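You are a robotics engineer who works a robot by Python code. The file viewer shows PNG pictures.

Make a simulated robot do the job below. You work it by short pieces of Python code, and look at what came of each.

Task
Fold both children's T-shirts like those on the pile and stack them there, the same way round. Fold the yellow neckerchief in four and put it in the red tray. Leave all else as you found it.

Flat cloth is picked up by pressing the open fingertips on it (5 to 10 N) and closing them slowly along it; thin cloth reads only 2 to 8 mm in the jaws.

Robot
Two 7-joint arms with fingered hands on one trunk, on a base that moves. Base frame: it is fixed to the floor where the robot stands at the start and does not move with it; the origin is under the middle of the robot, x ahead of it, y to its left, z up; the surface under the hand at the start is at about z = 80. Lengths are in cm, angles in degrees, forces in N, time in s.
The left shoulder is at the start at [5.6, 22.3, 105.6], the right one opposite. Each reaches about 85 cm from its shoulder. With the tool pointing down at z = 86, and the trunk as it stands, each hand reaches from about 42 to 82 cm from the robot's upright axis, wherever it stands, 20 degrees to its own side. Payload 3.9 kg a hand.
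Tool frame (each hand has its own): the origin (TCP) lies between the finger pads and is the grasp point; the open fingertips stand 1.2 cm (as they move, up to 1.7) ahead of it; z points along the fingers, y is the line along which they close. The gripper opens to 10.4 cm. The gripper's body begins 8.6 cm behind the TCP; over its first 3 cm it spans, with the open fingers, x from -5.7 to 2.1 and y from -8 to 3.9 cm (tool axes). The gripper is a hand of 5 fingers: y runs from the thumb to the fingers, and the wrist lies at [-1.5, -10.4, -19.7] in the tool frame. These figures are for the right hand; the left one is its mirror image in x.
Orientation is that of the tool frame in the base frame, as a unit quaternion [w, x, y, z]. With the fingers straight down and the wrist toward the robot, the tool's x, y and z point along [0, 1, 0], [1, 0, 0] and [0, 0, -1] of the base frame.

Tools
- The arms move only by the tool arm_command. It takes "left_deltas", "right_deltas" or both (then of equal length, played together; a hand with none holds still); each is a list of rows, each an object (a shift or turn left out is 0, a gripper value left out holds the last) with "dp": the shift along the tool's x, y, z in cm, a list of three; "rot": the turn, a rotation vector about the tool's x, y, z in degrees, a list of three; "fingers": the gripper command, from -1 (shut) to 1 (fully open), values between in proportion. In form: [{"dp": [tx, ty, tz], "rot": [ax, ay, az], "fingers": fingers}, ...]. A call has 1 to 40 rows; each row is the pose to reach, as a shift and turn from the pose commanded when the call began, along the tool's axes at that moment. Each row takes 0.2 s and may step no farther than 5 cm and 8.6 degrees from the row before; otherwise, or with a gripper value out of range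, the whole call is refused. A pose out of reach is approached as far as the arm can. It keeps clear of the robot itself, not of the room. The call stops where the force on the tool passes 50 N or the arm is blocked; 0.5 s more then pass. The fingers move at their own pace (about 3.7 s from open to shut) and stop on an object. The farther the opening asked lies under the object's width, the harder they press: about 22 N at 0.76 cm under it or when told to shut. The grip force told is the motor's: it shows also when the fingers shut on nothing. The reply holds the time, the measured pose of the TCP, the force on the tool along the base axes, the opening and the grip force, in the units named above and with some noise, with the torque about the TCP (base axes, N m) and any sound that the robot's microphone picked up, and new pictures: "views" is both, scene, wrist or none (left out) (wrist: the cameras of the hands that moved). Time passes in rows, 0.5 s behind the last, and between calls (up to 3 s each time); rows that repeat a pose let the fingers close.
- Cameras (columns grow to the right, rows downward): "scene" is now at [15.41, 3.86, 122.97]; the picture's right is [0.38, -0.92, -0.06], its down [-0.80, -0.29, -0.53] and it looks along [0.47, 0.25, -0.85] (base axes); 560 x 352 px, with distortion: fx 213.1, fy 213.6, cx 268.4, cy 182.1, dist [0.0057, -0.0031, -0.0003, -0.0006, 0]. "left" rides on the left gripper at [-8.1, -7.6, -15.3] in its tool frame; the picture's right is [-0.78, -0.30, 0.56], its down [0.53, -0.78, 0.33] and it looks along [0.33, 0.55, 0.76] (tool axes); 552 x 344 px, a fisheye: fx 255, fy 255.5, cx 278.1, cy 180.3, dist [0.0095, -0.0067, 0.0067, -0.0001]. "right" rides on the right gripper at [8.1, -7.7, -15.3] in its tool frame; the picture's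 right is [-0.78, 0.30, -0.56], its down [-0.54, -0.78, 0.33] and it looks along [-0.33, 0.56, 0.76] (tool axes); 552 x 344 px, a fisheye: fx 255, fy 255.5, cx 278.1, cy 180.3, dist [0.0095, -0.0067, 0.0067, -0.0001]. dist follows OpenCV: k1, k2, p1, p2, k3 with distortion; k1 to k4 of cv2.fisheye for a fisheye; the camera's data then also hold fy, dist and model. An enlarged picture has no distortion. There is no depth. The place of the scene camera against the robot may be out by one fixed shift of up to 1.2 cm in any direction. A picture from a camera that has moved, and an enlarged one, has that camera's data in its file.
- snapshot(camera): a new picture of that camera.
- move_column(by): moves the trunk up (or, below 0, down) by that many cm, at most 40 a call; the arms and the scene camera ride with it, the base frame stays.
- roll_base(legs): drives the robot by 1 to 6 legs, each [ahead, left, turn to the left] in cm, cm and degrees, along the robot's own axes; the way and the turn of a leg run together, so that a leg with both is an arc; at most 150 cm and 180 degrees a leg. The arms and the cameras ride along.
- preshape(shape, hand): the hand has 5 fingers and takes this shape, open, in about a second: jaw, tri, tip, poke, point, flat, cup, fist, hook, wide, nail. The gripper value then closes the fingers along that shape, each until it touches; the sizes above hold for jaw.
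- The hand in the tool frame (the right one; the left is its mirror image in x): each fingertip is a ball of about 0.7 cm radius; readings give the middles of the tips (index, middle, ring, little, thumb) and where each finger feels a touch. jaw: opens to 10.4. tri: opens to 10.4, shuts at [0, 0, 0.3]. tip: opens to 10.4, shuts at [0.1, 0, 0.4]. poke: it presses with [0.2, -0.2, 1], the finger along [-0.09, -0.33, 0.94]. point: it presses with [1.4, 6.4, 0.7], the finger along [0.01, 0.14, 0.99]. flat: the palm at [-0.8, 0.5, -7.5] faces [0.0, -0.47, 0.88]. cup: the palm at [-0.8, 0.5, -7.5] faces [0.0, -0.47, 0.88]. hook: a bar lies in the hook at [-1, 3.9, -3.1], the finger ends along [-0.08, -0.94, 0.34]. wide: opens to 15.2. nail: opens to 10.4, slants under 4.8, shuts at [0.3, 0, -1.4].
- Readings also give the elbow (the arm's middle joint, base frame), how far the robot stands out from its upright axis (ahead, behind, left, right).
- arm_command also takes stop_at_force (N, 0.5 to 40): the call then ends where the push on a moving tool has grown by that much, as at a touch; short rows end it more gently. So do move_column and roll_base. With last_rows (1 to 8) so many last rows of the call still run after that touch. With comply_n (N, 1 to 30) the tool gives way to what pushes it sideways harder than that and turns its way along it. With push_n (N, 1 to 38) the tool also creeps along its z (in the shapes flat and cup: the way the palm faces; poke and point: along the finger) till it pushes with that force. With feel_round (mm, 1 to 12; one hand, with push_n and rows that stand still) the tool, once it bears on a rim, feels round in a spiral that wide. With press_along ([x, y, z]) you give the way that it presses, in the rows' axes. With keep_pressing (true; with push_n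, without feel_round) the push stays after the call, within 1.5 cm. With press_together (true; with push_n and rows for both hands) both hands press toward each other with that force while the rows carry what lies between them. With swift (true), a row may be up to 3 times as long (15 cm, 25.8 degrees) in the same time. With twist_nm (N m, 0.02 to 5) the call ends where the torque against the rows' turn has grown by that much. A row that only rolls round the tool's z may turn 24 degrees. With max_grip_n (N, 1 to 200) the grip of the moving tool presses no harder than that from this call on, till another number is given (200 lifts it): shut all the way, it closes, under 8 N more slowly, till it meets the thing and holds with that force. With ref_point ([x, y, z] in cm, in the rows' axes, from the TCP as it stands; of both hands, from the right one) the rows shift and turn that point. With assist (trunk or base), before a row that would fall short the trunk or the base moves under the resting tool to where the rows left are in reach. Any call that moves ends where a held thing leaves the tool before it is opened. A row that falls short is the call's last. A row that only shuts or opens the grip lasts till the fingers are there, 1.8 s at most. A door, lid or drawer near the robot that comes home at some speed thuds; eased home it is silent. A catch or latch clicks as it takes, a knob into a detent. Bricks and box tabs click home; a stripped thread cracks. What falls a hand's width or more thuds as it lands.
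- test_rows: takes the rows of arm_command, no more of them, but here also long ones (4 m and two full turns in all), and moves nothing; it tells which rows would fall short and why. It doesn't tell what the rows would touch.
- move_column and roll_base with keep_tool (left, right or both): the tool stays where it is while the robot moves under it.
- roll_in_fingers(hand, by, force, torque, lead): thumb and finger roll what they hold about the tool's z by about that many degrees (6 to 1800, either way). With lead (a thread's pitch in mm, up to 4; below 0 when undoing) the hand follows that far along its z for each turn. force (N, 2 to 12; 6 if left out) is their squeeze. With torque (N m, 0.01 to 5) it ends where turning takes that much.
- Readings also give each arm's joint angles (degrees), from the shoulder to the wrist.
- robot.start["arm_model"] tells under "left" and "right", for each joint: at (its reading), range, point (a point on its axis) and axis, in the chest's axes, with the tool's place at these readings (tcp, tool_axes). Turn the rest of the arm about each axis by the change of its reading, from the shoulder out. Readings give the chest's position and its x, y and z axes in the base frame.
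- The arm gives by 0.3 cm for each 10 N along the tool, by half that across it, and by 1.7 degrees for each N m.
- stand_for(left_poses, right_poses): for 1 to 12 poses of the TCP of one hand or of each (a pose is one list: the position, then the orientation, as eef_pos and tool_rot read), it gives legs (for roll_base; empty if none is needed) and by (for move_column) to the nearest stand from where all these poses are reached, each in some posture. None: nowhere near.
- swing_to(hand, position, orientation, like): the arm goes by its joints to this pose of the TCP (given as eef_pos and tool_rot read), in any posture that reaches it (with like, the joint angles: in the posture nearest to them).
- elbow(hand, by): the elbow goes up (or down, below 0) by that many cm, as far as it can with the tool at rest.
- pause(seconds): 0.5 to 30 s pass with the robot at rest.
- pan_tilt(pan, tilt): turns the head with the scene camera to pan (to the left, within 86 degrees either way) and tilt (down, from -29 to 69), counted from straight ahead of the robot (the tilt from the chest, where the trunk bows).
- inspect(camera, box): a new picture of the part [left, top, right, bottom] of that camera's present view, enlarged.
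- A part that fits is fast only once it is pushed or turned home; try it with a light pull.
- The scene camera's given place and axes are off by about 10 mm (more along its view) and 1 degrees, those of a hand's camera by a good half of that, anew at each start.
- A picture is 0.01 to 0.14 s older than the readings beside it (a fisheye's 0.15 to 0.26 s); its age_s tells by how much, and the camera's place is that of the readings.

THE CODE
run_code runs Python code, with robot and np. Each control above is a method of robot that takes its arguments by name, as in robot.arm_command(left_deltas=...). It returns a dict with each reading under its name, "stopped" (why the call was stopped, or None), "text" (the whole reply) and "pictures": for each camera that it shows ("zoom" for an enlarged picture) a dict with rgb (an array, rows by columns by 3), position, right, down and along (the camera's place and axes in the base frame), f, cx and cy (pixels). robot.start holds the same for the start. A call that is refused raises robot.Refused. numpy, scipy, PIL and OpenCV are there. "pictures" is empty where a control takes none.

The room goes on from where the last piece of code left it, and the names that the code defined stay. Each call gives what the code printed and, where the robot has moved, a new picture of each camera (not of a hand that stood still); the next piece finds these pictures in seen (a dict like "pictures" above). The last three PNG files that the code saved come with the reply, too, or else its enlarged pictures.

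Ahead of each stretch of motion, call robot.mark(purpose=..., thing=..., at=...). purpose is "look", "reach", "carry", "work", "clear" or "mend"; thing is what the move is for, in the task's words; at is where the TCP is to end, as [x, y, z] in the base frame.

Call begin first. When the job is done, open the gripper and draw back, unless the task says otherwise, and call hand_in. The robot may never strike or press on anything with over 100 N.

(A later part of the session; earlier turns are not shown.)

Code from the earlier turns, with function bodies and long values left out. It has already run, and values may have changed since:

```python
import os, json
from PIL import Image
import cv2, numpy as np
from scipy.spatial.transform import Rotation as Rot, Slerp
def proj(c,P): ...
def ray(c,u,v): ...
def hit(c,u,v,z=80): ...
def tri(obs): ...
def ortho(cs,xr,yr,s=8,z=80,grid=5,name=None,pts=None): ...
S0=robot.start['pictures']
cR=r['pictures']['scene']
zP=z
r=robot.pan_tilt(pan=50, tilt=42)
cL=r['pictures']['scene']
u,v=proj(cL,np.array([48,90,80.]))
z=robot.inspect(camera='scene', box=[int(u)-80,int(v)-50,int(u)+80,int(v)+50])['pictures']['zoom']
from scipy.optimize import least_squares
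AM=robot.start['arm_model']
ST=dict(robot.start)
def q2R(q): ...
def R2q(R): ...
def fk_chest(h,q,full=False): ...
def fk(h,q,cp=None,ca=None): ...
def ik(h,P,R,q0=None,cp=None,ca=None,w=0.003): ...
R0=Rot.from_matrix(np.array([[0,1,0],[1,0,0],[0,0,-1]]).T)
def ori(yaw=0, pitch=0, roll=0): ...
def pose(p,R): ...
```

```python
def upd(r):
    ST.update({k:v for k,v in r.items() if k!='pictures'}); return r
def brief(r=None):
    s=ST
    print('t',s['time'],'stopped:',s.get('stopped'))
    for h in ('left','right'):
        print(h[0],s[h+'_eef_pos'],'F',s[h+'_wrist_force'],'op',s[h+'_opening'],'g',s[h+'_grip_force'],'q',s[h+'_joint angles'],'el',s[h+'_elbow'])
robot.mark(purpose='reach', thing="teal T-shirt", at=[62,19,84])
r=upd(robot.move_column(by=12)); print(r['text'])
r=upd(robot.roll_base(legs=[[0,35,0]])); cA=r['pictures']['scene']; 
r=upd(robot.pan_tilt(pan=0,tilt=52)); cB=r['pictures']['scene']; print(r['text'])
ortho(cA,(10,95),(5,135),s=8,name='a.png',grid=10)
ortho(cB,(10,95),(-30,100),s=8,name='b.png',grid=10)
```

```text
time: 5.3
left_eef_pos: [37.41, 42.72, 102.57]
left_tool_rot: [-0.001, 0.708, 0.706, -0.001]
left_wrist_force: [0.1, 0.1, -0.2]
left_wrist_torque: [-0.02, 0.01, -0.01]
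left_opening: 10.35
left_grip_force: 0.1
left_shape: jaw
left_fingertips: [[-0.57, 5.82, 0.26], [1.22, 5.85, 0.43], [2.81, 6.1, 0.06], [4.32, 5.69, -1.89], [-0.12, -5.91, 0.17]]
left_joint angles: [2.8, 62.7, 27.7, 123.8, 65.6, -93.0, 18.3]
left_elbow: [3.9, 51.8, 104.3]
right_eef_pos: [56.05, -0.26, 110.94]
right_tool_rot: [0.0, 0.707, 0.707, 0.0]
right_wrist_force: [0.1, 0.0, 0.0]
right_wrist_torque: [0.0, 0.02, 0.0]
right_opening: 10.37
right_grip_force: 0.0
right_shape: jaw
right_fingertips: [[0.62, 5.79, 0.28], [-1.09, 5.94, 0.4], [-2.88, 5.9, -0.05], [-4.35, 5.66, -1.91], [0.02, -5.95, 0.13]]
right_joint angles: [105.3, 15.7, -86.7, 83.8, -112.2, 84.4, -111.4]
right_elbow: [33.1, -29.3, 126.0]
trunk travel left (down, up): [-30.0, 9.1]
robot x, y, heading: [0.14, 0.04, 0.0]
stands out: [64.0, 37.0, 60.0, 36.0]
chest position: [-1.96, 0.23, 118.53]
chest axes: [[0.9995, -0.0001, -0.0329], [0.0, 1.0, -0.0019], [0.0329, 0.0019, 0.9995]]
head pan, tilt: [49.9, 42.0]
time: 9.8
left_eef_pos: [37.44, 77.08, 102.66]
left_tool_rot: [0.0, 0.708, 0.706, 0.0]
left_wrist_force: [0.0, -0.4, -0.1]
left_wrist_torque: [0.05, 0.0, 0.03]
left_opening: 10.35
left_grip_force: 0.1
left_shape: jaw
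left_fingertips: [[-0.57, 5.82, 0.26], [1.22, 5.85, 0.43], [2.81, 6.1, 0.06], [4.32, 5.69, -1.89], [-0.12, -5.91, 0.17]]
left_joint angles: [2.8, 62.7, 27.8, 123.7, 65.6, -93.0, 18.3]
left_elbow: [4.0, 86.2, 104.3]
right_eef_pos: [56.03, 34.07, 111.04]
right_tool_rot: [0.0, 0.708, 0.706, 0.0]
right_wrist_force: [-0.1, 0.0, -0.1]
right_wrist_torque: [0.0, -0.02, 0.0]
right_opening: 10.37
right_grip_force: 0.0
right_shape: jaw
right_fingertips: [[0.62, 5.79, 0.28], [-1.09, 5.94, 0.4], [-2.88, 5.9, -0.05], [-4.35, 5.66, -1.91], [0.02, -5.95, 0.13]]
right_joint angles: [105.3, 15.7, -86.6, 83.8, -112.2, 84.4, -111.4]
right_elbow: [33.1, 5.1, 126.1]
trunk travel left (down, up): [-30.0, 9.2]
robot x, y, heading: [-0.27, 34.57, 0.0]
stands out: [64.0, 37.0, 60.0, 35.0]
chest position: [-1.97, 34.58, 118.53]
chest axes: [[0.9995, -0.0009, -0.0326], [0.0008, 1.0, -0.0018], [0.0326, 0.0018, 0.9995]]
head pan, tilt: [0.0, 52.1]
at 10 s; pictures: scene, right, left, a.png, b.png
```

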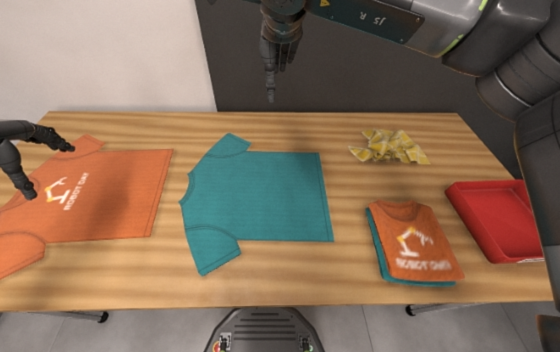

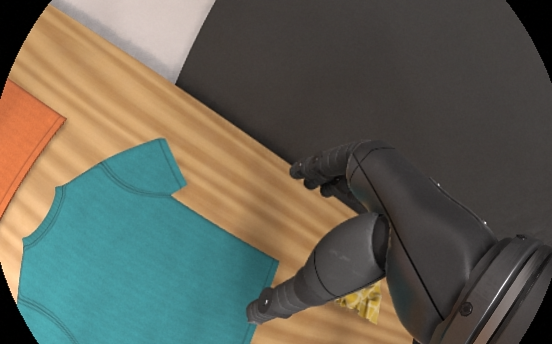

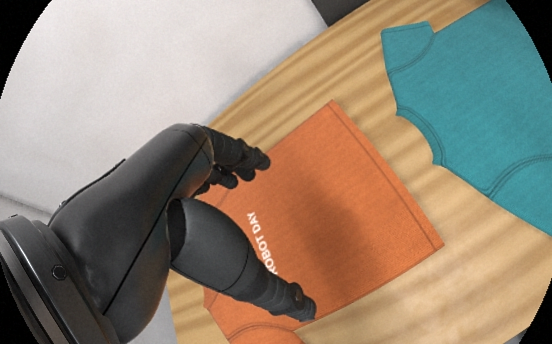

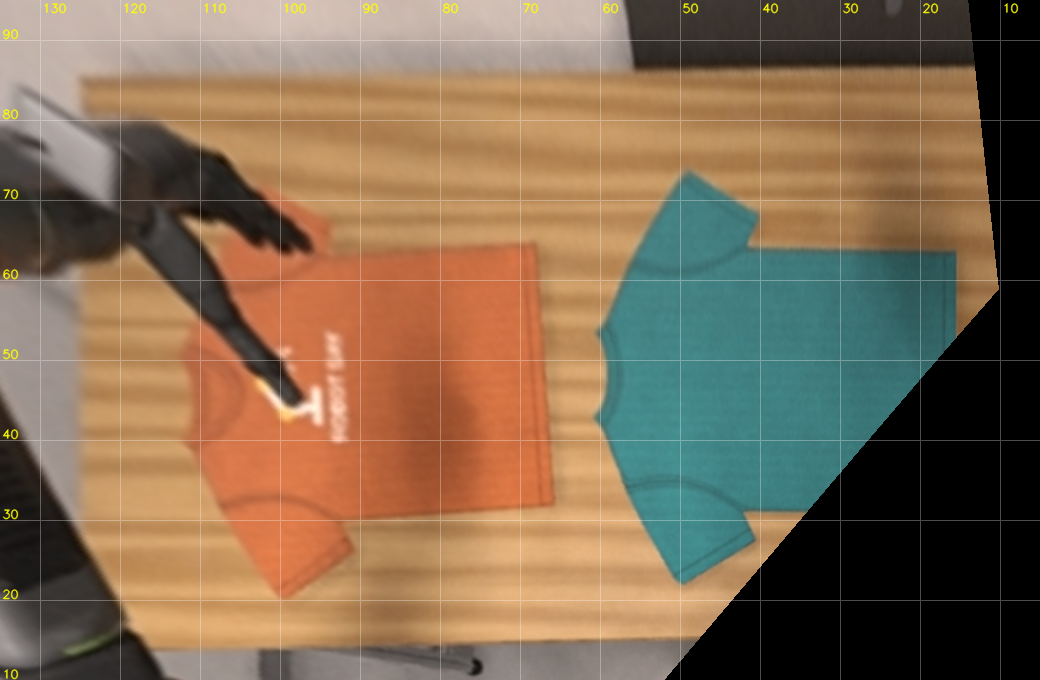

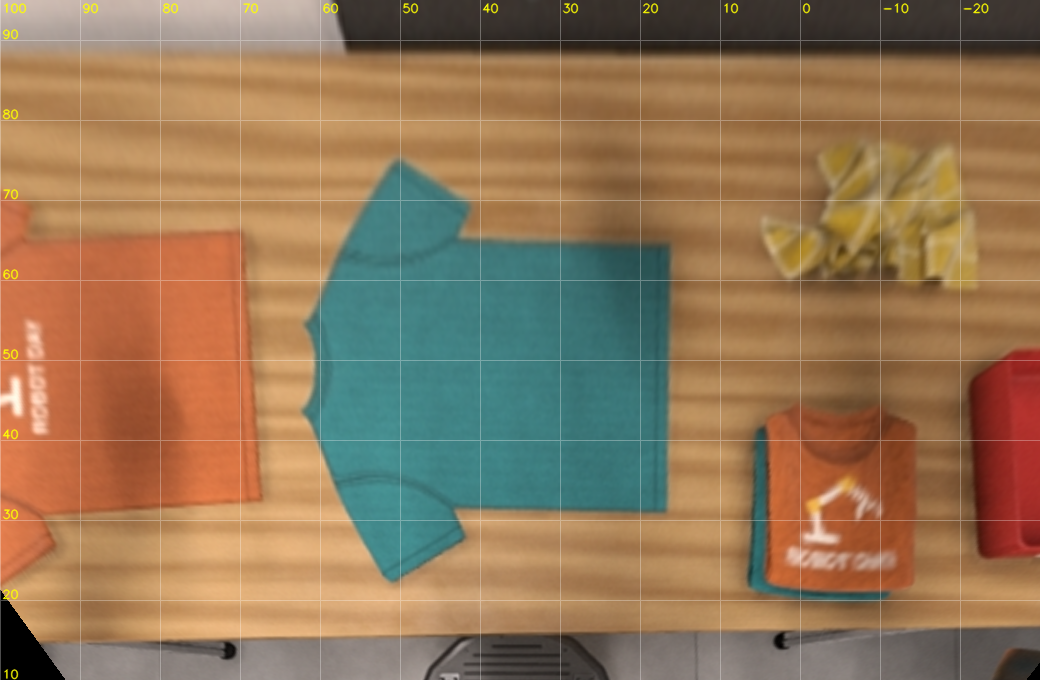

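```python
V=[('scene',S0['scene']),('scene',cR),('scene',cL),('scene',cA),('scene',cB),('left',S0['left']),('right',S0['right']),('left',seen['left']),('right',seen['right'])]
feat={'hemF':(64.6,16.3),'hemN':(31.2,16.7),'pitF':(65.2,42.8),'cufF':(69.6,41.3),'tipF':(75.3,50.4),'pitN':(31.6,43.2),'cufN':(27.9,41.9),'tipN':(22.3,51.2),'nkF':(54.5,62),'nkN':(43.6,62.1),'oF':(66.2,69.9),'oN':(32.4,67.3)}
s=10; XR=(10,95); YR=(0,85)
def feat_img(o):
    o=o.astype(np.float32)+5; t=o.sum(2,keepdims=True); return (o/t)[...,:2].copy()
ref=ortho(cB,XR,YR,s=s,grid=0); rf=feat_img(ref)
OBS=[]
for i,(nm,c) in enumerate(V):
    o=ortho(c,XR,YR,s=s,grid=0); of=feat_img(o); ln=[]
    for k,(x,y) in feat.items():
        r0=int((XR[1]-x)*s); q0=int((YR[1]-y)*s); h=22; m=35
        T=rf[r0-h:r0+h,q0-h:q0+h]; W=of[r0-h-m:r0+h+m,q0-h-m:q0+h+m]
        sc=cv2.matchTemplate(W,T,cv2.TM_CCOEFF_NORMED); sc=np.nan_to_num(sc); a,b=np.unravel_index(sc.argmax(),sc.shape)
        pa=o[r0+a-m-h:r0+a-m+h,q0+b-m-h:q0+b-m+h]
        if sc.max()>0.93 and (pa.sum(2)>0).all() and 0<a<2*m and 0<b<2*m:
            P=np.array([x-(a-m)/s,y-(b-m)/s,80]); u,v=proj(c,P); OBS.append((i,k,float(u),float(v))); ln.append((k,round(-(a-m)/s,1),round(-(b-m)/s,1),round(float(sc.max()),2)))
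    print(i,nm,ln)
def corr(c,e):
    c=dict(c); M=np.array([c['right'],c['down'],c['along']]).T
    c['position']=np.array(c['position'])+M@e[:3]; M2=M@Rot.from_rotvec(np.radians(e[3:])).as_matrix()
    c['right'],c['down'],c['along']=M2.T; return c
keys=list(feat); names=['scene','left','right']
def BA(extra=[],zt=80.15,zs=0.5):
    def f(p):
        E={n:p[6*i:6*i+6] for i,n in enumerate(names)}; z=p[18]; X=p[19:].reshape(-1,2); res=[]
        cs=[corr(c,E[n]) for n,c in V]
        for i,k,u,v in OBS:
            j=keys.index(k); uu,vv=proj(cs[i],np.r_[X[j],z]); res+= [(uu-u)/0.6,(vv-v)/0.6]
        for n,c,P,u,v,sg in extra:
            uu,vv=proj(corr(c,E[n]),P); res+=[(uu-u)/sg,(vv-v)/sg]
        res+=list(E['scene']/np.array([.7,.7,1,.7,.7,.7]))+list(E['left']/.4)+list(E['right']/.4)+[(z-zt)/zs]
        return np.array(res,float)
    p0=np.r_[np.zeros(18),80,np.array([feat[k] for k in keys]).ravel()]
    sol=least_squares(f,p0,loss='soft_l1'); p=sol.x
    print('rms',np.sqrt((sol.fun[:2*len(OBS)]**2).mean())*0.6,'z',p[18])
    E={n:p[6*i:6*i+6] for i,n in enumerate(names)}; print(E)
    F={k:p[19:].reshape(-1,2)[j] for j,k in enumerate(keys)}; print(F); return E,F
CAL,FT=BA()
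```

```text
0 scene [('hemF', np.float64(0.5), np.float64(-0.4), 1.0), ('hemN', np.float64(0.3), np.float64(-0.2), 1.0), ('pitF', np.float64(0.6), np.float64(0.0), 1.0), ('cufF', np.float64(0.5), np.float64(0.1), 1.0), ('tipF', np.float64(0.6), np.float64(0.2), 1.0), ('pitN', np.float64(0.3), np.float64(0.4), 1.0), ('cufN', np.float64(0.2), np.float64(0.4), 1.0), ('tipN', np.float64(0.2), np.float64(0.8), 1.0), ('nkF', np.float64(-3.1), np.float64(-0.1), 0.95), ('nkN', np.float64(0.5), np.float64(0.7), 0.96), ('oF', np.float64(0.5), np.float64(0.4), 0.97), ('oN', np.float64(0.4), np.float64(0.9), 0.98)]
1 scene [('hemF', np.float64(1.6), np.float64(0.6), 0.99), ('hemN', np.float64(0.7), np.float64(0.8), 0.99), ('pitF', np.float64(2.0), np.float64(1.6), 0.99), ('cufF', np.float64(1.9), np.float64(1.8), 0.99)]
2 scene [('hemF', np.float64(-0.2), np.float64(-1.0), 0.99), ('hemN', np.float64(0.2), np.float64(-0.9), 0.99), ('pitF', np.float64(-0.3), np.float64(-1.1), 1.0), ('cufF', np.float64(-0.5), np.float64(-0.9), 1.0), ('tipF', np.float64(-0.7), np.float64(-1.1), 0.99), ('pitN', np.float64(0.1), np.float64(-0.7), 1.0), ('cufN', np.float64(0.1), np.float64(-0.6), 1.0), ('tipN', np.float64(0.1), np.float64(-0.6), 0.99), ('nkN', np.float64(1.5), np.float64(-1.7), 0.94), ('oF', np.float64(-0.7), np.float64(-1.4), 0.98), ('oN', np.float64(-0.1), np.float64(-0.8), 0.99)]
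3 scene [('hemF', np.float64(-0.9), np.float64(-0.8), 0.99), ('pitF', np.float64(-1.1), np.float64(-1.1), 1.0), ('cufF', np.float64(-1.3), np.float64(-1.1), 1.0), ('tipF', np.float64(-1.5), np.float64(-1.3), 1.0), ('pitN', np.float64(-0.4), np.float64(-1.2), 1.0), ('tipN', np.float64(-0.3), np.float64(-1.4), 1.0), ('nkF', np.float64(-1.1), np.float64(-1.5), 1.0), ('nkN', np.float64(-0.8), np.float64(-1.5), 1.0), ('oF', np.float64(-1.6), np.float64(-1.7), 1.0), ('oN', np.float64(-0.6), np.float64(-1.5), 1.0)]
4 scene [('hemF', np.float64(0.0), np.float64(0.0), 1.0), ('hemN', np.float64(0.0), np.float64(0.0), 1.0), ('pitF', np.float64(0.0), np.float64(0.0), 1.0), ('cufF', np.float64(0.0), np.float64(0.0), 1.0), ('tipF', np.float64(0.0), np.float64(0.0), 1.0), ('pitN', np.float64(0.0), np.float64(0.0), 1.0), ('cufN', np.float64(0.0), np.float64(0.0), 1.0), ('tipN', np.float64(0.0), np.float64(0.0), 1.0), ('nkF', np.float64(0.0), np.float64(0.0), 1.0), ('nkN', np.float64(0.0), np.float64(0.0), 1.0), ('oF', np.float64(0.0), np.float64(0.0), 1.0), ('oN', np.float64(0.0), np.float64(0.0), 1.0)]
5 left [('pitF', np.float64(1.7), np.float64(-1.0), 0.98), ('cufF', np.float64(1.9), np.float64(-1.0), 0.98), ('tipF', np.float64(2.2), np.float64(-0.7), 0.99), ('pitN', np.float64(0.4), np.float64(-0.7), 0.98)]
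6 right [('hemF', np.float64(0.6), np.float64(-1.0), 0.97), ('pitF', np.float64(0.6), np.float64(-1.4), 0.97), ('cufF', np.float64(0.0), np.float64(-1.1), 0.97)]
7 left [('pitF', np.float64(0.5), np.float64(-1.7), 0.98), ('cufF', np.float64(0.6), np.float64(-1.9), 0.99), ('tipF', np.float64(0.7), np.float64(-1.8), 0.98), ('nkF', np.float64(0.4), np.float64(-1.5), 0.98), ('nkN', np.float64(0.2), np.float64(-1.5), 0.98), ('oF', np.float64(0.4), np.float64(-1.6), 0.99), ('oN', np.float64(0.2), np.float64(-1.5), 0.98)]
8 right [('hemF', np.float64(0.2), np.float64(-1.3), 0.98), ('pitF', np.float64(0.1), np.float64(-1.5), 0.97), ('cufF', np.float64(-0.3), np.float64(-1.3), 0.98), ('tipF', np.float64(-0.3), np.float64(-1.4), 0.97), ('nkF', np.float64(-0.1), np.float64(-1.4), 0.98), ('nkN', np.float64(0.0), np.float64(-1.4), 0.99), ('oF', np.float64(-0.3), np.float64(-1.9), 0.97)]
rms 0.926217069893382 z 80.33957276888006
{'scene': array([-0.25, -0.3 ,  1.02,  0.29,  0.61, -0.67]), 'left': array([-0.23, -0.03,  0.87, -0.48,  0.38, -0.6 ]), 'right': array([-0.29, -0.15, -0.08,  0.81, -0.11, -0.07])}
{'hemF': array([65.33, 15.93]), 'hemN': array([32.13, 16.32]), 'pitF': array([65.63, 42.11]), 'cufF': array([69.72, 40.78]), 'tipF': array([75.34, 49.73]), 'pitN': array([32.28, 42.49]), 'cufN': array([28.67, 41.23]), 'tipN': array([23.13, 50.28]), 'nkF': array([54.61, 61.1 ]), 'nkN': array([43.93, 61.04]), 'oF': array([66.  , 68.72]), 'oN': array([32.91, 66.02])}
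at 10 s; pictures: none, as the robot has not moved
```

```python
OBS=[o for o in OBS if not (o[0] in (0,2) and o[1] in ('nkF','nkN'))]
def corr(c,e):
    c=dict(c); M=np.array([c['right'],c['down'],c['along']]).T
    c['position']=np.array(c['position'])+M@e[:3]+(e[6:9] if len(e)>6 else 0); M2=M@Rot.from_rotvec(np.radians(e[3:6])).as_matrix()
    c['right'],c['down'],c['along']=M2.T; return c
def BA(extra=[],zt=80.15,zs=0.5):
    def un(p): return {'scene':p[:9],'left':p[9:15],'right':p[15:21]}
    def f(p):
        E=un(p); z=p[21]; X=p[22:].reshape(-1,2); res=[]
        cs=[corr(c,E[n]) for n,c in V]
        for i,k,u,v in OBS:
            j=keys.index(k); uu,vv=proj(cs[i],np.r_[X[j],z]); res+= [(uu-u)/0.5,(vv-v)/0.5]
        for n,c,P,u,v,sg in extra:
            uu,vv=proj(corr(c,E[n]),P); res+=[(uu-u)/sg,(vv-v)/sg]
        res+=list(E['scene']/np.array([.6,.6,.9,.7,.7,.7,.6,.6,.6]))+list(E['left']/.4)+list(E['right']/.4)+[(z-zt)/zs]
        return np.array(res,float)
    p0=np.r_[np.zeros(21),80,np.array([feat[k] for k in keys]).ravel()]
    sol=least_squares(f,p0,loss='soft_l1'); p=sol.x
    print('rms',np.sqrt((sol.fun[:2*len(OBS)]**2).mean())*0.5,'z',p[21]); print('extra',sol.fun[2*len(OBS):2*len(OBS)+2*len(extra)])
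    E=un(p); print(E)
    F={k:p[22:].reshape(-1,2)[j] for j,k in enumerate(keys)}; print(F); return E,F
CAL,FT=BA()
def tips(h,s=None):
    s=ST if s is None else s
    return q2R(s[h+'_tool_rot']).apply(np.array(s[h+'_fingertips']))+np.array(s[h+'_eef_pos'])
def overlay(c,P,box,k=6,rad=0.7):
    im=cv2.resize(c['rgb'][box[1]:box[3],box[0]:box[2]],None,fx=k,fy=k,interpolation=cv2.INTER_CUBIC)
    im=np.clip(255*(im/255.)**0.7,0,255).astype(np.uint8)
    for p in P:
        u,v=proj(c,p); rr=rad/np.linalg.norm(p-c['position'])*c['f']*k
        cv2.circle(im,(int((u-box[0]+.5)*k),int((v-box[1]+.5)*k)),int(rr),(255,0,255),1,cv2.LINE_AA)
    return im
a=overlay(corr(S0['left'],CAL['left']),tips('left',robot.start),[190,130,350,340],k=4)
b=overlay(corr(S0['right'],CAL['right']),tips('right',robot.start),[210,130,370,340],k=4)
Image.fromarray(np.hstack([a,b])).save('a.png')
a=overlay(corr(S0['scene'],CAL['scene']),tips('left',robot.start),[100,70,200,170],k=6)
b=overlay(corr(S0['scene'],CAL['scene']),tips('right',robot.start),[340,20,440,120],k=6)
Image.fromarray(np.hstack([a,b])).save('b.png')
```

```text
rms 0.24499350946430312 z 80.4000193406958
extra []
{'scene': array([-0.27, -0.23,  1.09,  0.29,  0.62, -0.68, -0.21, -0.35,  0.15]), 'left': array([-0.02, -0.08,  0.6 , -0.52,  0.48, -0.61]), 'right': array([-0.08,  0.09, -0.13,  0.73, -0.1 , -0.13])}
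{'hemF': array([65.12, 15.6 ]), 'hemN': array([31.9 , 15.99]), 'pitF': array([65.4 , 41.79]), 'cufF': array([69.49, 40.45]), 'tipF': array([75.11, 49.4 ]), 'pitN': array([32.06, 42.17]), 'cufN': array([28.44, 40.9 ]), 'tipN': array([22.91, 49.96]), 'nkF': array([54.43, 60.75]), 'nkN': array([43.68, 60.73]), 'oF': array([65.77, 68.38]), 'oN': array([32.68, 65.68])}
at 10 s; pictures: a.png, b.png
```

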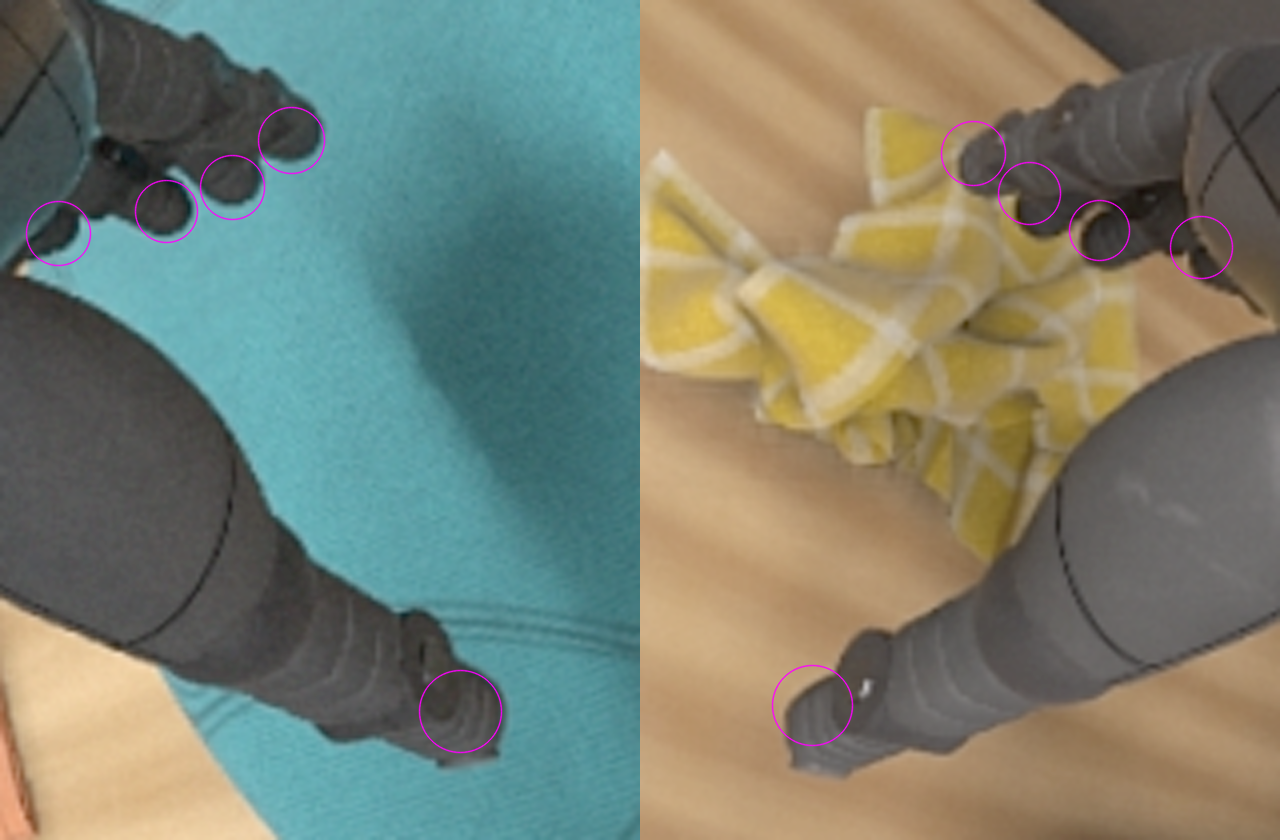

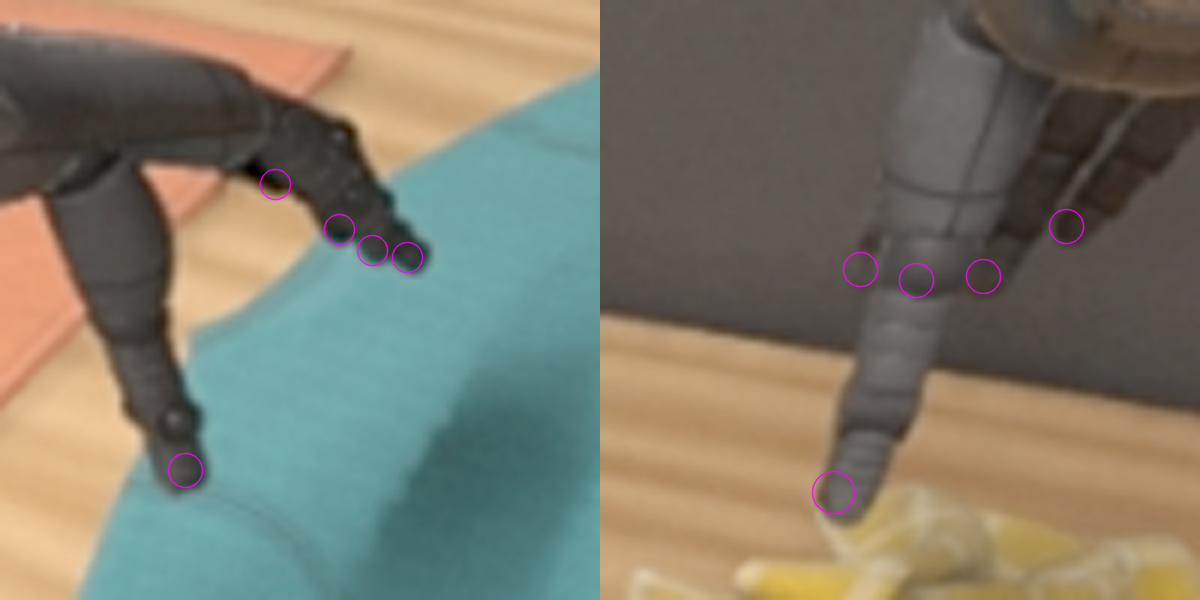

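```python
def C(c,n='scene'): return corr(c,CAL[n])
best=[]
for z in np.arange(80.5,86,0.25):
    a=ortho(C(cR),(24,37),(-10,3),s=10,z=z,grid=0).astype(float); b=ortho(C(cB),(24,37),(-10,3),s=10,z=z,grid=0).astype(float)
    best.append((z,round(np.corrcoef(a[...,2].ravel(),b[...,2].ravel())[0,1],3)))
print([(float(a),float(b)) for a,b in best]); zp=max(best,key=lambda t:t[1])[0]
ortho(C(zP),(15,50),(-20,12),s=16,z=zp,name='a.png'); ortho(C(cB),(15,50),(-20,12),s=16,z=zp,name='b.png')
Image.fromarray(np.hstack([np.array(Image.open('a.png')),np.array(Image.open('b.png'))])).save('a.png')
ortho(C(cB),(15,80),(8,70),s=14,z=80.4,name='b.png')
# tray rim
for nm,(u,v),(u2,v2) in [('farL',(306.5,124.5),(452.5,181.5)),('nearL',(345,216),(494,262))]:
    print(nm,tri([(C(cR),u,v),(C(cB),u2,v2)]))
```

```text
[(80.5, 0.307), (80.75, 0.339), (81.0, 0.374), (81.25, 0.414), (81.5, 0.46), (81.75, 0.512), (82.0, 0.572), (82.25, 0.641), (82.5, 0.715), (82.75, 0.794), (83.0, 0.869), (83.25, 0.929), (83.5, 0.96), (83.75, 0.954), (84.0, 0.912), (84.25, 0.847), (84.5, 0.773), (84.75, 0.699), (85.0, 0.629), (85.25, 0.567), (85.5, 0.511), (85.75, 0.464)]
farL (array([ 49.61, -22.96,  84.03]), [0.05183140140386507, 0.05183140140388372])
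nearL (array([ 26.4 , -23.91,  81.07]), [0.008272228157973818, 0.008272228157975828])
at 10 s; pictures: a.png, b.png
```

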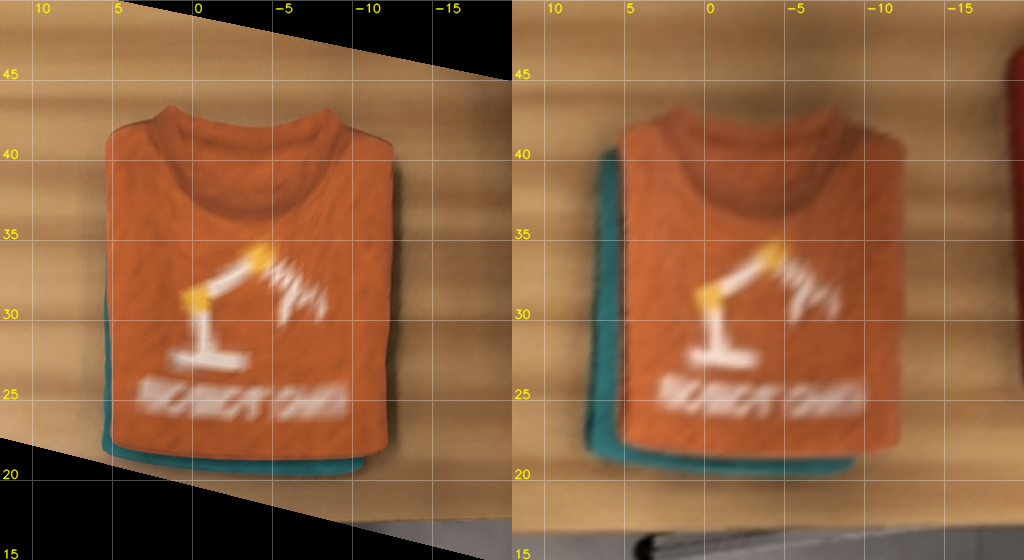

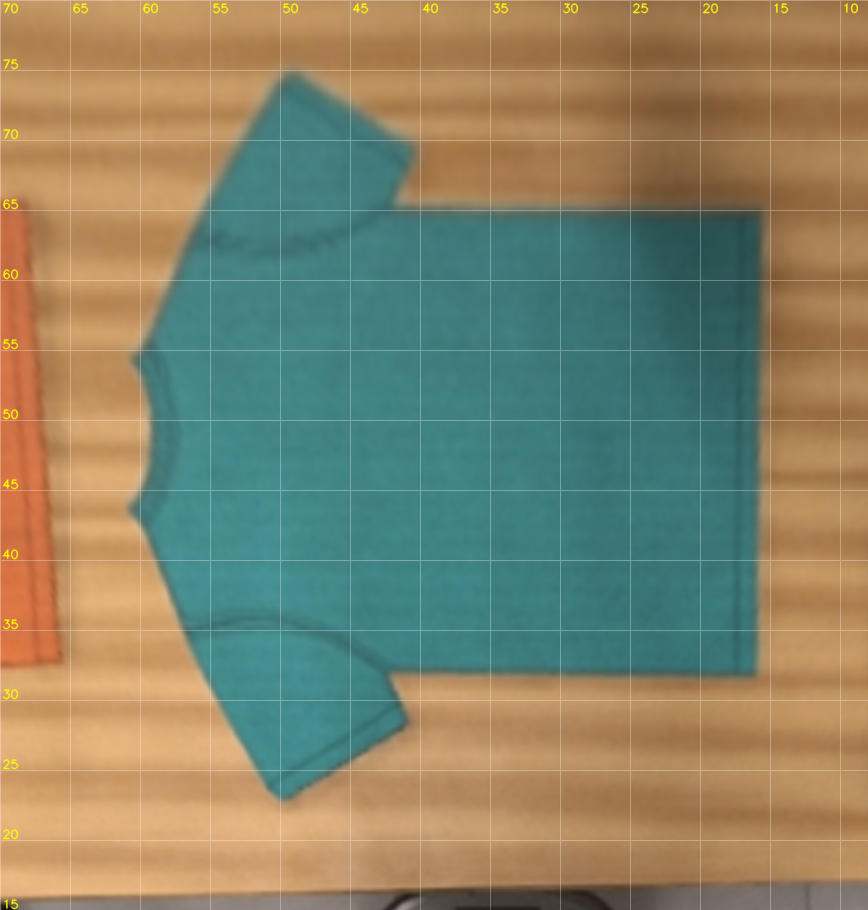

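```python
from scipy.interpolate import PchipInterpolator, CubicSpline
def g(op): return float(np.clip(op/5.2-1,-1,1))
CMD={'left':1.0,'right':1.0}
def cur(h): return np.array(ST[h+'_eef_pos'],float), q2R(ST[h+'_tool_rot'])
def ease(t,a=0.2):
    t=np.asarray(t,float); v=1/(1-a)
    return np.where(t<a,v*t*t/(2*a),np.where(t>1-a,1-v*(1-t)**2/(2*a),v*(t-a/2)))
def path(h,wps,n,ts=None,a=0.2,start=None):
    # wps: (pos, Rot, opening or None); smooth way from the present pose
    p0,Rs=cur(h) if start is None else start[:2]
    P=[p0]+[np.array(w[0],float) for w in wps]; Rr=[Rs]+[w[1] for w in wps]; G=[CMD[h] if start is None else start[2]]
    for w in wps: G.append(G[-1] if len(w)<3 or w[2] is None else g(w[2]))
    if ts is None:
        d=[max(np.linalg.norm(P[i+1]-P[i]),np.degrees((Rr[i].inv()*Rr[i+1]).magnitude())*0.4,0.2) for i in range(len(wps))]; ts=np.r_[0,np.cumsum(d)]
    else: ts=np.r_[0,ts]
    ts=ts/ts[-1]; t=np.clip(ease(np.arange(1,n+1)/n,a) if a else np.arange(1,n+1)/n,0,1)
    pp=PchipInterpolator(ts,np.array(P))(t); rr=Slerp(ts,Rot.concatenate(Rr))(t); gg=np.interp(t,ts,G)
    return [(pp[i],rr[i],float(gg[i])) for i in range(n)]
def rows(h,T):
    p0,Rs=cur(h)
    return [{'dp':[float(x) for x in Rs.inv().apply(p-p0)],'rot':[float(x) for x in np.degrees((Rs.inv()*R).as_rotvec())],'fingers':float(np.clip(f,-1,1))} for p,R,f in T]
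def mk(L,R):
    kw={}
    if L is not None: kw['left_deltas']=rows('left',L)
    if R is not None: kw['right_deltas']=rows('right',R)
    return kw
def test(L=None,R=None):
    for h,T in (('left',L),('right',R)):
        if T is None: continue
        p0,Rs=cur(h); P=np.array([p0]+[t[0] for t in T]); RR=[Rs]+[t[1] for t in T]
        print(h,'max step',np.linalg.norm(np.diff(P,axis=0),axis=1).max().round(2),max(np.degrees((RR[i].inv()*RR[i+1]).magnitude()) for i in range(len(T))).round(1))
    t=robot.test_rows(**mk(L,R))['text']; print(t); return t
def go(L=None,R=None,**k):
    r=upd(robot.arm_command(**mk(L,R),**k))
    if L is not None: CMD['left']=L[-1][2]
    if R is not None: CMD['right']=R[-1][2]
    brief(); return r
OP=3.6
gl=np.array([73.2-(OP/2+.7),48.2]); gr=np.array([64.3-(OP/2+.7),18.2])
L=path('left',[([60,57,92],ori(),OP+1),([*gl,83.4],ori(),OP)],18)
R=path('right',[([61,21,93],ori(),OP+1),([*gr,83.4],ori(),OP)],18)
t=test(L,R)
```

```text
left max step 3.39 0.0
right max step 2.37 0.0
every row is in reach
left fingertips at the last pose, as now bent (base frame): [[76.5, 47.5, 83.2], [76.6, 49.2, 83.1], [76.7, 50.9, 83.5], [76.4, 52.4, 85.4], [64.8, 48.1, 83.3]]
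right fingertips at the last pose, as now bent (base frame): [[67.6, 18.7, 83.2], [67.7, 17.0, 83.1], [67.7, 15.3, 83.5], [67.5, 13.8, 85.4], [55.9, 18.1, 83.3]]
at 10 s; pictures: scene
```

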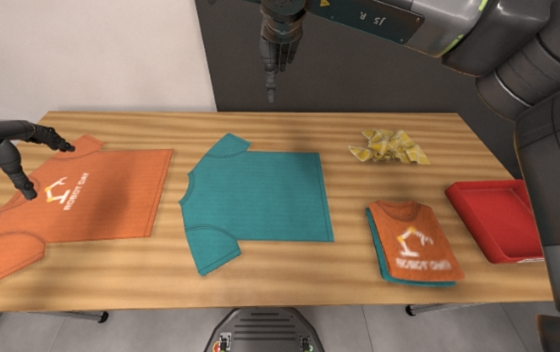

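```python
robot.mark(purpose='reach', thing="teal T-shirt, far sleeve and hem corner", at=[*gl,82.0])
r=go(L,R,views='both')
print(ST['left_fingertips'],ST['right_fingertips']); print(tips('left'),tips('right'))
def view(xr,yr,s=12,z=80.4,name='a.png',cams=('scene',),pics=None,pts=None):
    ims=[]
    for n in cams:
        c=(robot.snapshot(camera=n)['pictures'][n] if pics is None else pics[n])
        ortho(C(c,n),xr,yr,s=s,z=z,name='t.png',pts=pts); ims.append(np.array(Image.open('t.png')))
    os.remove('t.png'); Image.fromarray(np.hstack(ims)).save(name)
view((40,85),(5,60),s=10,cams=('left','right'),pics=r['pictures'],pts=list(tips('left'))+list(tips('right')))
```

```text
t 14.6 stopped: None
l [70.69, 48.16, 83.52] F [0.2, -0.2, -0.3] op 3.7 g 0.1 q [62.3, 6.5, -41.0, 41.4, 23.4, -58.0, 24.0] el [31.2, 59.0, 103.7]
r [61.76, 18.12, 83.56] F [0.2, 0.1, -0.1] op 3.82 g 0.1 q [79.4, 31.7, -97.6, 77.8, -131.9, 52.5, -116.0] el [30.1, -3.5, 112.0]
[[-0.57, 2.54, 0.38], [1.14, 2.55, 0.29], [2.75, 2.61, 0.13], [4.31, 2.75, -1.24], [0.01, -2.62, 0.24]] [[0.58, 2.51, 0.33], [-1.16, 2.56, 0.38], [-2.72, 2.58, -0.03], [-4.29, 2.86, -1.16], [-0.02, -2.61, 0.26]]
[[73.23 47.58 83.14]
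 [73.24 49.29 83.23]
 [73.31 50.9  83.4 ]
 [73.45 52.46 84.77]
 [68.07 48.18 83.28]] [[64.27 18.69 83.23]
 [64.32 16.95 83.18]
 [64.33 15.39 83.58]
 [64.61 13.82 84.71]
 [59.15 18.11 83.3 ]]
at 15 s; pictures: scene, right, left, a.png
```

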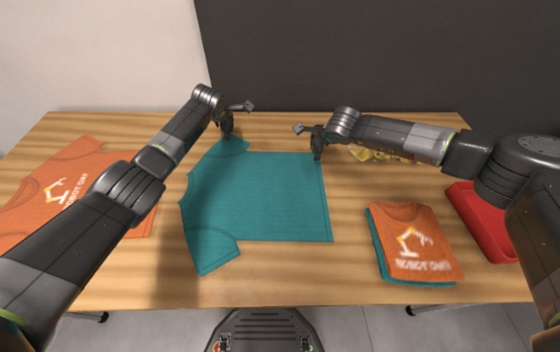

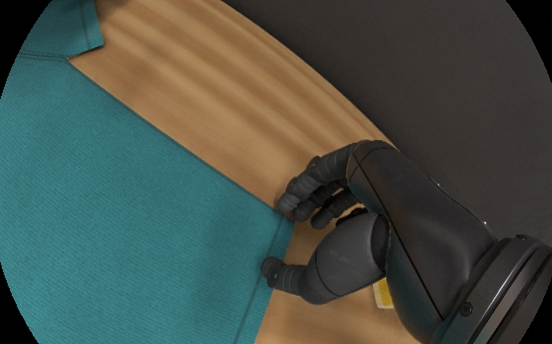

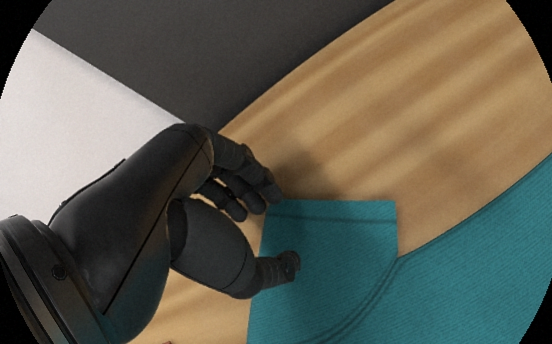

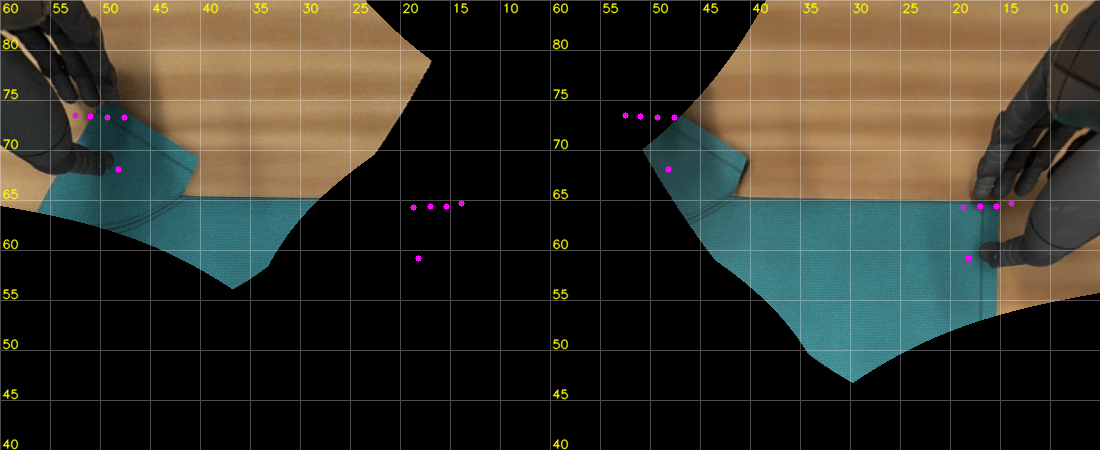

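```python
def still(h,n,dz=0,dxy=(0,0)):
    p,R=cur(h); return [(p+np.array([dxy[0],dxy[1],dz])*min(1,(i+1)/2),R,CMD[h]) for i in range(n)]
r=go(still('left',7,-1.2),still('right',7,-1.2,(-0.2,0)),push_n=7,views='wrist'); print(r['text'])
```

```text
t 16.6 stopped: None
l [70.74, 48.17, 81.4] F [-0.5, 1.4, 8.5] op 3.52 g 0.0 q [61.9, 5.1, -40.9, 36.7, 22.9, -53.3, 23.3] el [31.1, 58.2, 103.4]
r [61.6, 18.15, 81.24] F [-0.4, 0.2, 6.6] op 3.45 g 3.8 q [77.0, 30.6, -98.1, 75.2, -133.7, 50.1, -115.3] el [30.1, -2.9, 110.7]
time: 16.6
left_eef_pos: [70.74, 48.17, 81.4]
left_tool_rot: [0.003, 0.708, 0.706, 0.004]
left_wrist_force: [-0.5, 1.4, 8.5]
left_mean force: [0.01, 0.71, 5.03]
left_wrist_torque: [-0.02, -0.1, 0.03]
left_opening: 3.52
left_grip_force: 0.0
left_shape: jaw
left_fingertips: [[-0.63, 2.37, 0.37], [0.98, 2.55, 0.38], [2.75, 2.61, 0.13], [4.31, 2.75, -1.24], [0.04, -2.73, 0.35]]
left_joint angles: [61.9, 5.1, -40.9, 36.7, 22.9, -53.3, 23.3]
left_elbow: [31.1, 58.2, 103.4]
right_eef_pos: [61.6, 18.15, 81.24]
right_tool_rot: [-0.001, 0.707, 0.707, 0.002]
right_wrist_force: [-0.4, 0.2, 6.6]
right_mean force: [-0.37, -0.14, 4.6]
right_wrist_torque: [-0.04, 0.05, 0.0]
right_opening: 3.45
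right_grip_force: 3.8
right_shape: jaw
right_fingertips: [[0.54, 2.06, 0.21], [-1.1, 2.46, 0.24], [-2.72, 2.04, 0.07], [-4.27, 2.22, -1.14], [-0.02, -2.08, 0.24]]
right_joint angles: [77.0, 30.6, -98.1, 75.2, -133.7, 50.1, -115.3]
right_elbow: [30.1, -2.9, 110.7]
left joints allow a turn about the tool's z of: [30.0, -30.0]
right joints allow a turn about the tool's z of: [90.0, -30.0]
trunk travel left (down, up): [-30.0, 9.2]
robot x, y, heading: [-0.27, 34.58, 0.0]
stands out: [77.0, 37.0, 32.0, 44.0]
chest position: [-2.02, 34.34, 118.54]
chest axes: [[0.9995, -0.0007, -0.0321], [0.0007, 1.0, 0.0003], [0.0321, -0.0003, 0.9995]]
head pan, tilt: [0.0, 52.1]
at 17 s; pictures: scene, right, left
```

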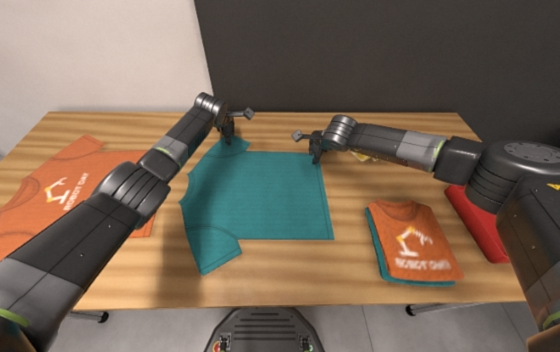

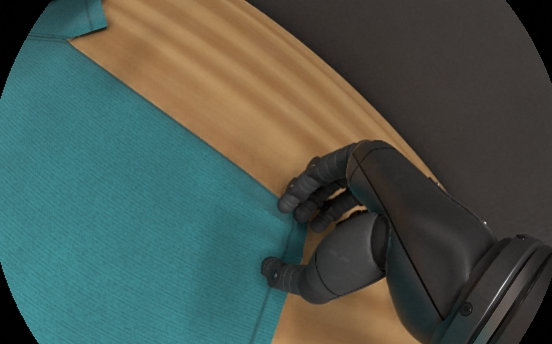

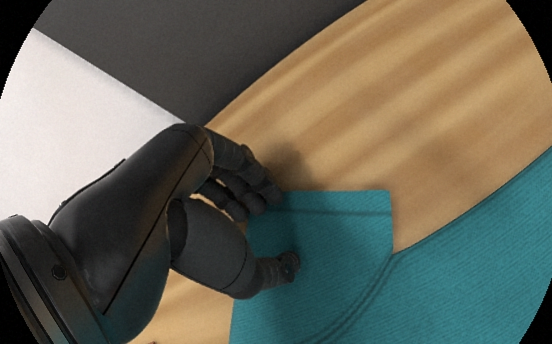

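```python
def closing(h,keep=-1,n=9,tail=4,op=None):
    # keep=-1: thumb stays, +1: fingers stay, 0: both move
    p,R=cur(h); op=ST[h+'_opening'] if op is None else op; y=R.apply([0,1,0]); y[2]=0; y/=np.linalg.norm(y); T=[]
    for i in range(1,n+tail+1):
        t=min(1,i/n); T.append((p+keep*y*(op-0.4)/2*t,R,g(op*(1-t))))
    return T
robot.mark(purpose='work', thing="teal T-shirt, pinch far side", at=[69.1,48.2,81.3])
r=go(closing('left'),closing('right'),push_n=7,views='wrist'); print(r['text'])
def zooms(name='a.png',hs=('left','right')):
    ims=[]
    for h in hs:
        ims.append(robot.inspect(camera=h,box=[180,150,380,320])['pictures']['zoom']['rgb'])
    Image.fromarray(np.hstack(ims)).save(name)
zooms()
```

```text
t 19.7 stopped: None
l [69.2, 47.98, 81.4] F [0.7, -1.4, 7.4] op 0.16 g 21.7 q [58.2, 7.8, -41.0, 46.0, 21.7, -57.3, 26.0] el [30.0, 59.8, 101.6]
r [60.18, 18.2, 81.28] F [0.6, -0.5, 8.0] op 0.25 g 21.8 q [76.8, 32.5, -98.2, 79.8, -136.3, 51.6, -112.3] el [29.5, -3.9, 110.7]
time: 19.7
left_eef_pos: [69.2, 47.98, 81.4]
left_tool_rot: [0.004, 0.709, 0.705, 0.003]
left_wrist_force: [0.7, -1.4, 7.4]
left_mean force: [1.56, -0.75, 7.83]
left_wrist_torque: [-0.05, -0.07, -0.03]
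left_opening: 0.16
left_grip_force: 21.7
left_shape: jaw
left_fingertips: [[-0.19, 1.0, 0.54], [1.12, 0.56, 0.29], [2.64, 0.23, 0.05], [4.31, 0.43, -1.17], [-0.08, -0.27, 0.03]]
left_joint angles: [58.2, 7.8, -41.0, 46.0, 21.7, -57.3, 26.0]
left_elbow: [30.0, 59.8, 101.6]
right_eef_pos: [60.18, 18.2, 81.28]
right_tool_rot: [0.001, 0.707, 0.707, 0.004]
right_wrist_force: [0.6, -0.5, 8.0]
right_mean force: [1.32, 0.3, 7.87]
right_wrist_torque: [-0.02, -0.09, -0.01]
right_opening: 0.25
right_grip_force: 21.8
right_shape: jaw
right_fingertips: [[0.54, 0.9, 0.39], [-1.1, 0.82, 0.43], [-2.69, 0.27, -0.03], [-4.18, 0.45, -1.19], [0.01, 0.12, -0.14]]
right_joint angles: [76.8, 32.5, -98.2, 79.8, -136.3, 51.6, -112.3]
right_elbow: [29.5, -3.9, 110.7]
left joints allow a turn about the tool's z of: [40.0, -40.0]
right joints allow a turn about the tool's z of: [100.0, -30.0]
trunk travel left (down, up): [-30.0, 9.2]
robot x, y, heading: [-0.27, 34.57, -0.1]
stands out: [74.0, 37.0, 33.0, 46.0]
chest position: [-1.98, 34.32, 118.53]
chest axes: [[0.9995, -0.0009, -0.0324], [0.0009, 1.0, 0.0004], [0.0324, -0.0004, 0.9995]]
head pan, tilt: [0.0, 52.1]
at 20 s; pictures: scene, right, left, a.png
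```

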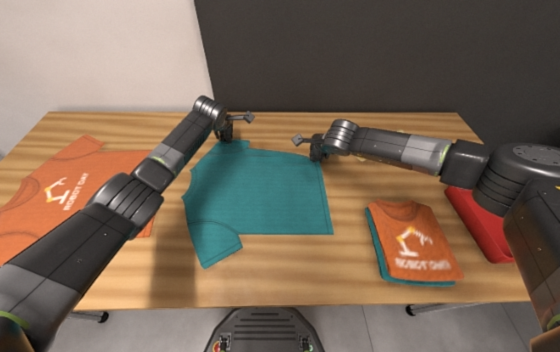

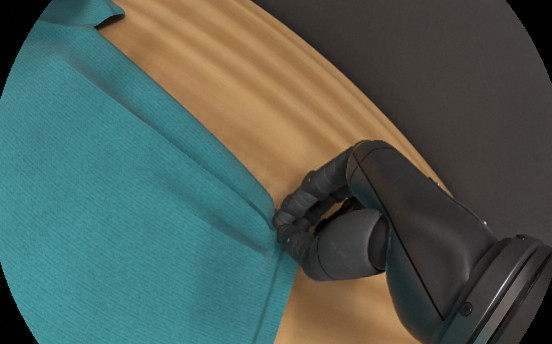

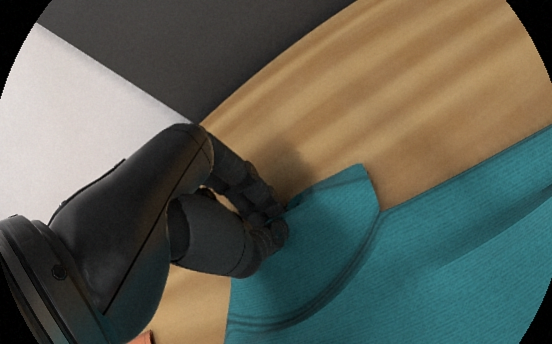

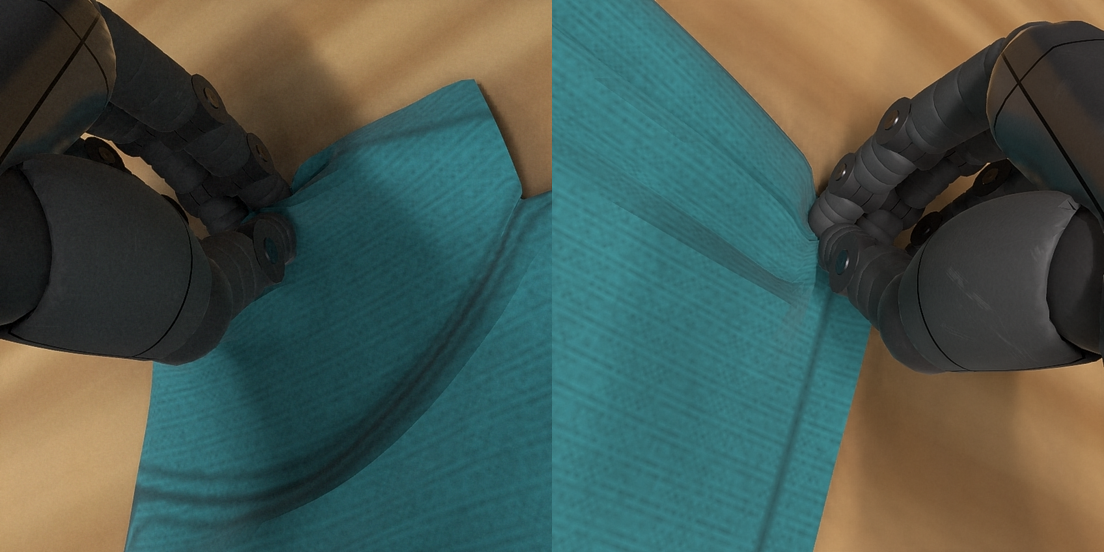

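```python
view((15,80),(8,70),s=14,pts=list(tips('left'))+list(tips('right')))
view((40,85),(5,60),s=10,cams=('left','right'),name='b.png',pts=list(tips('left'))+list(tips('right')))
```

```text
at 21 s; pictures: a.png, b.png
```

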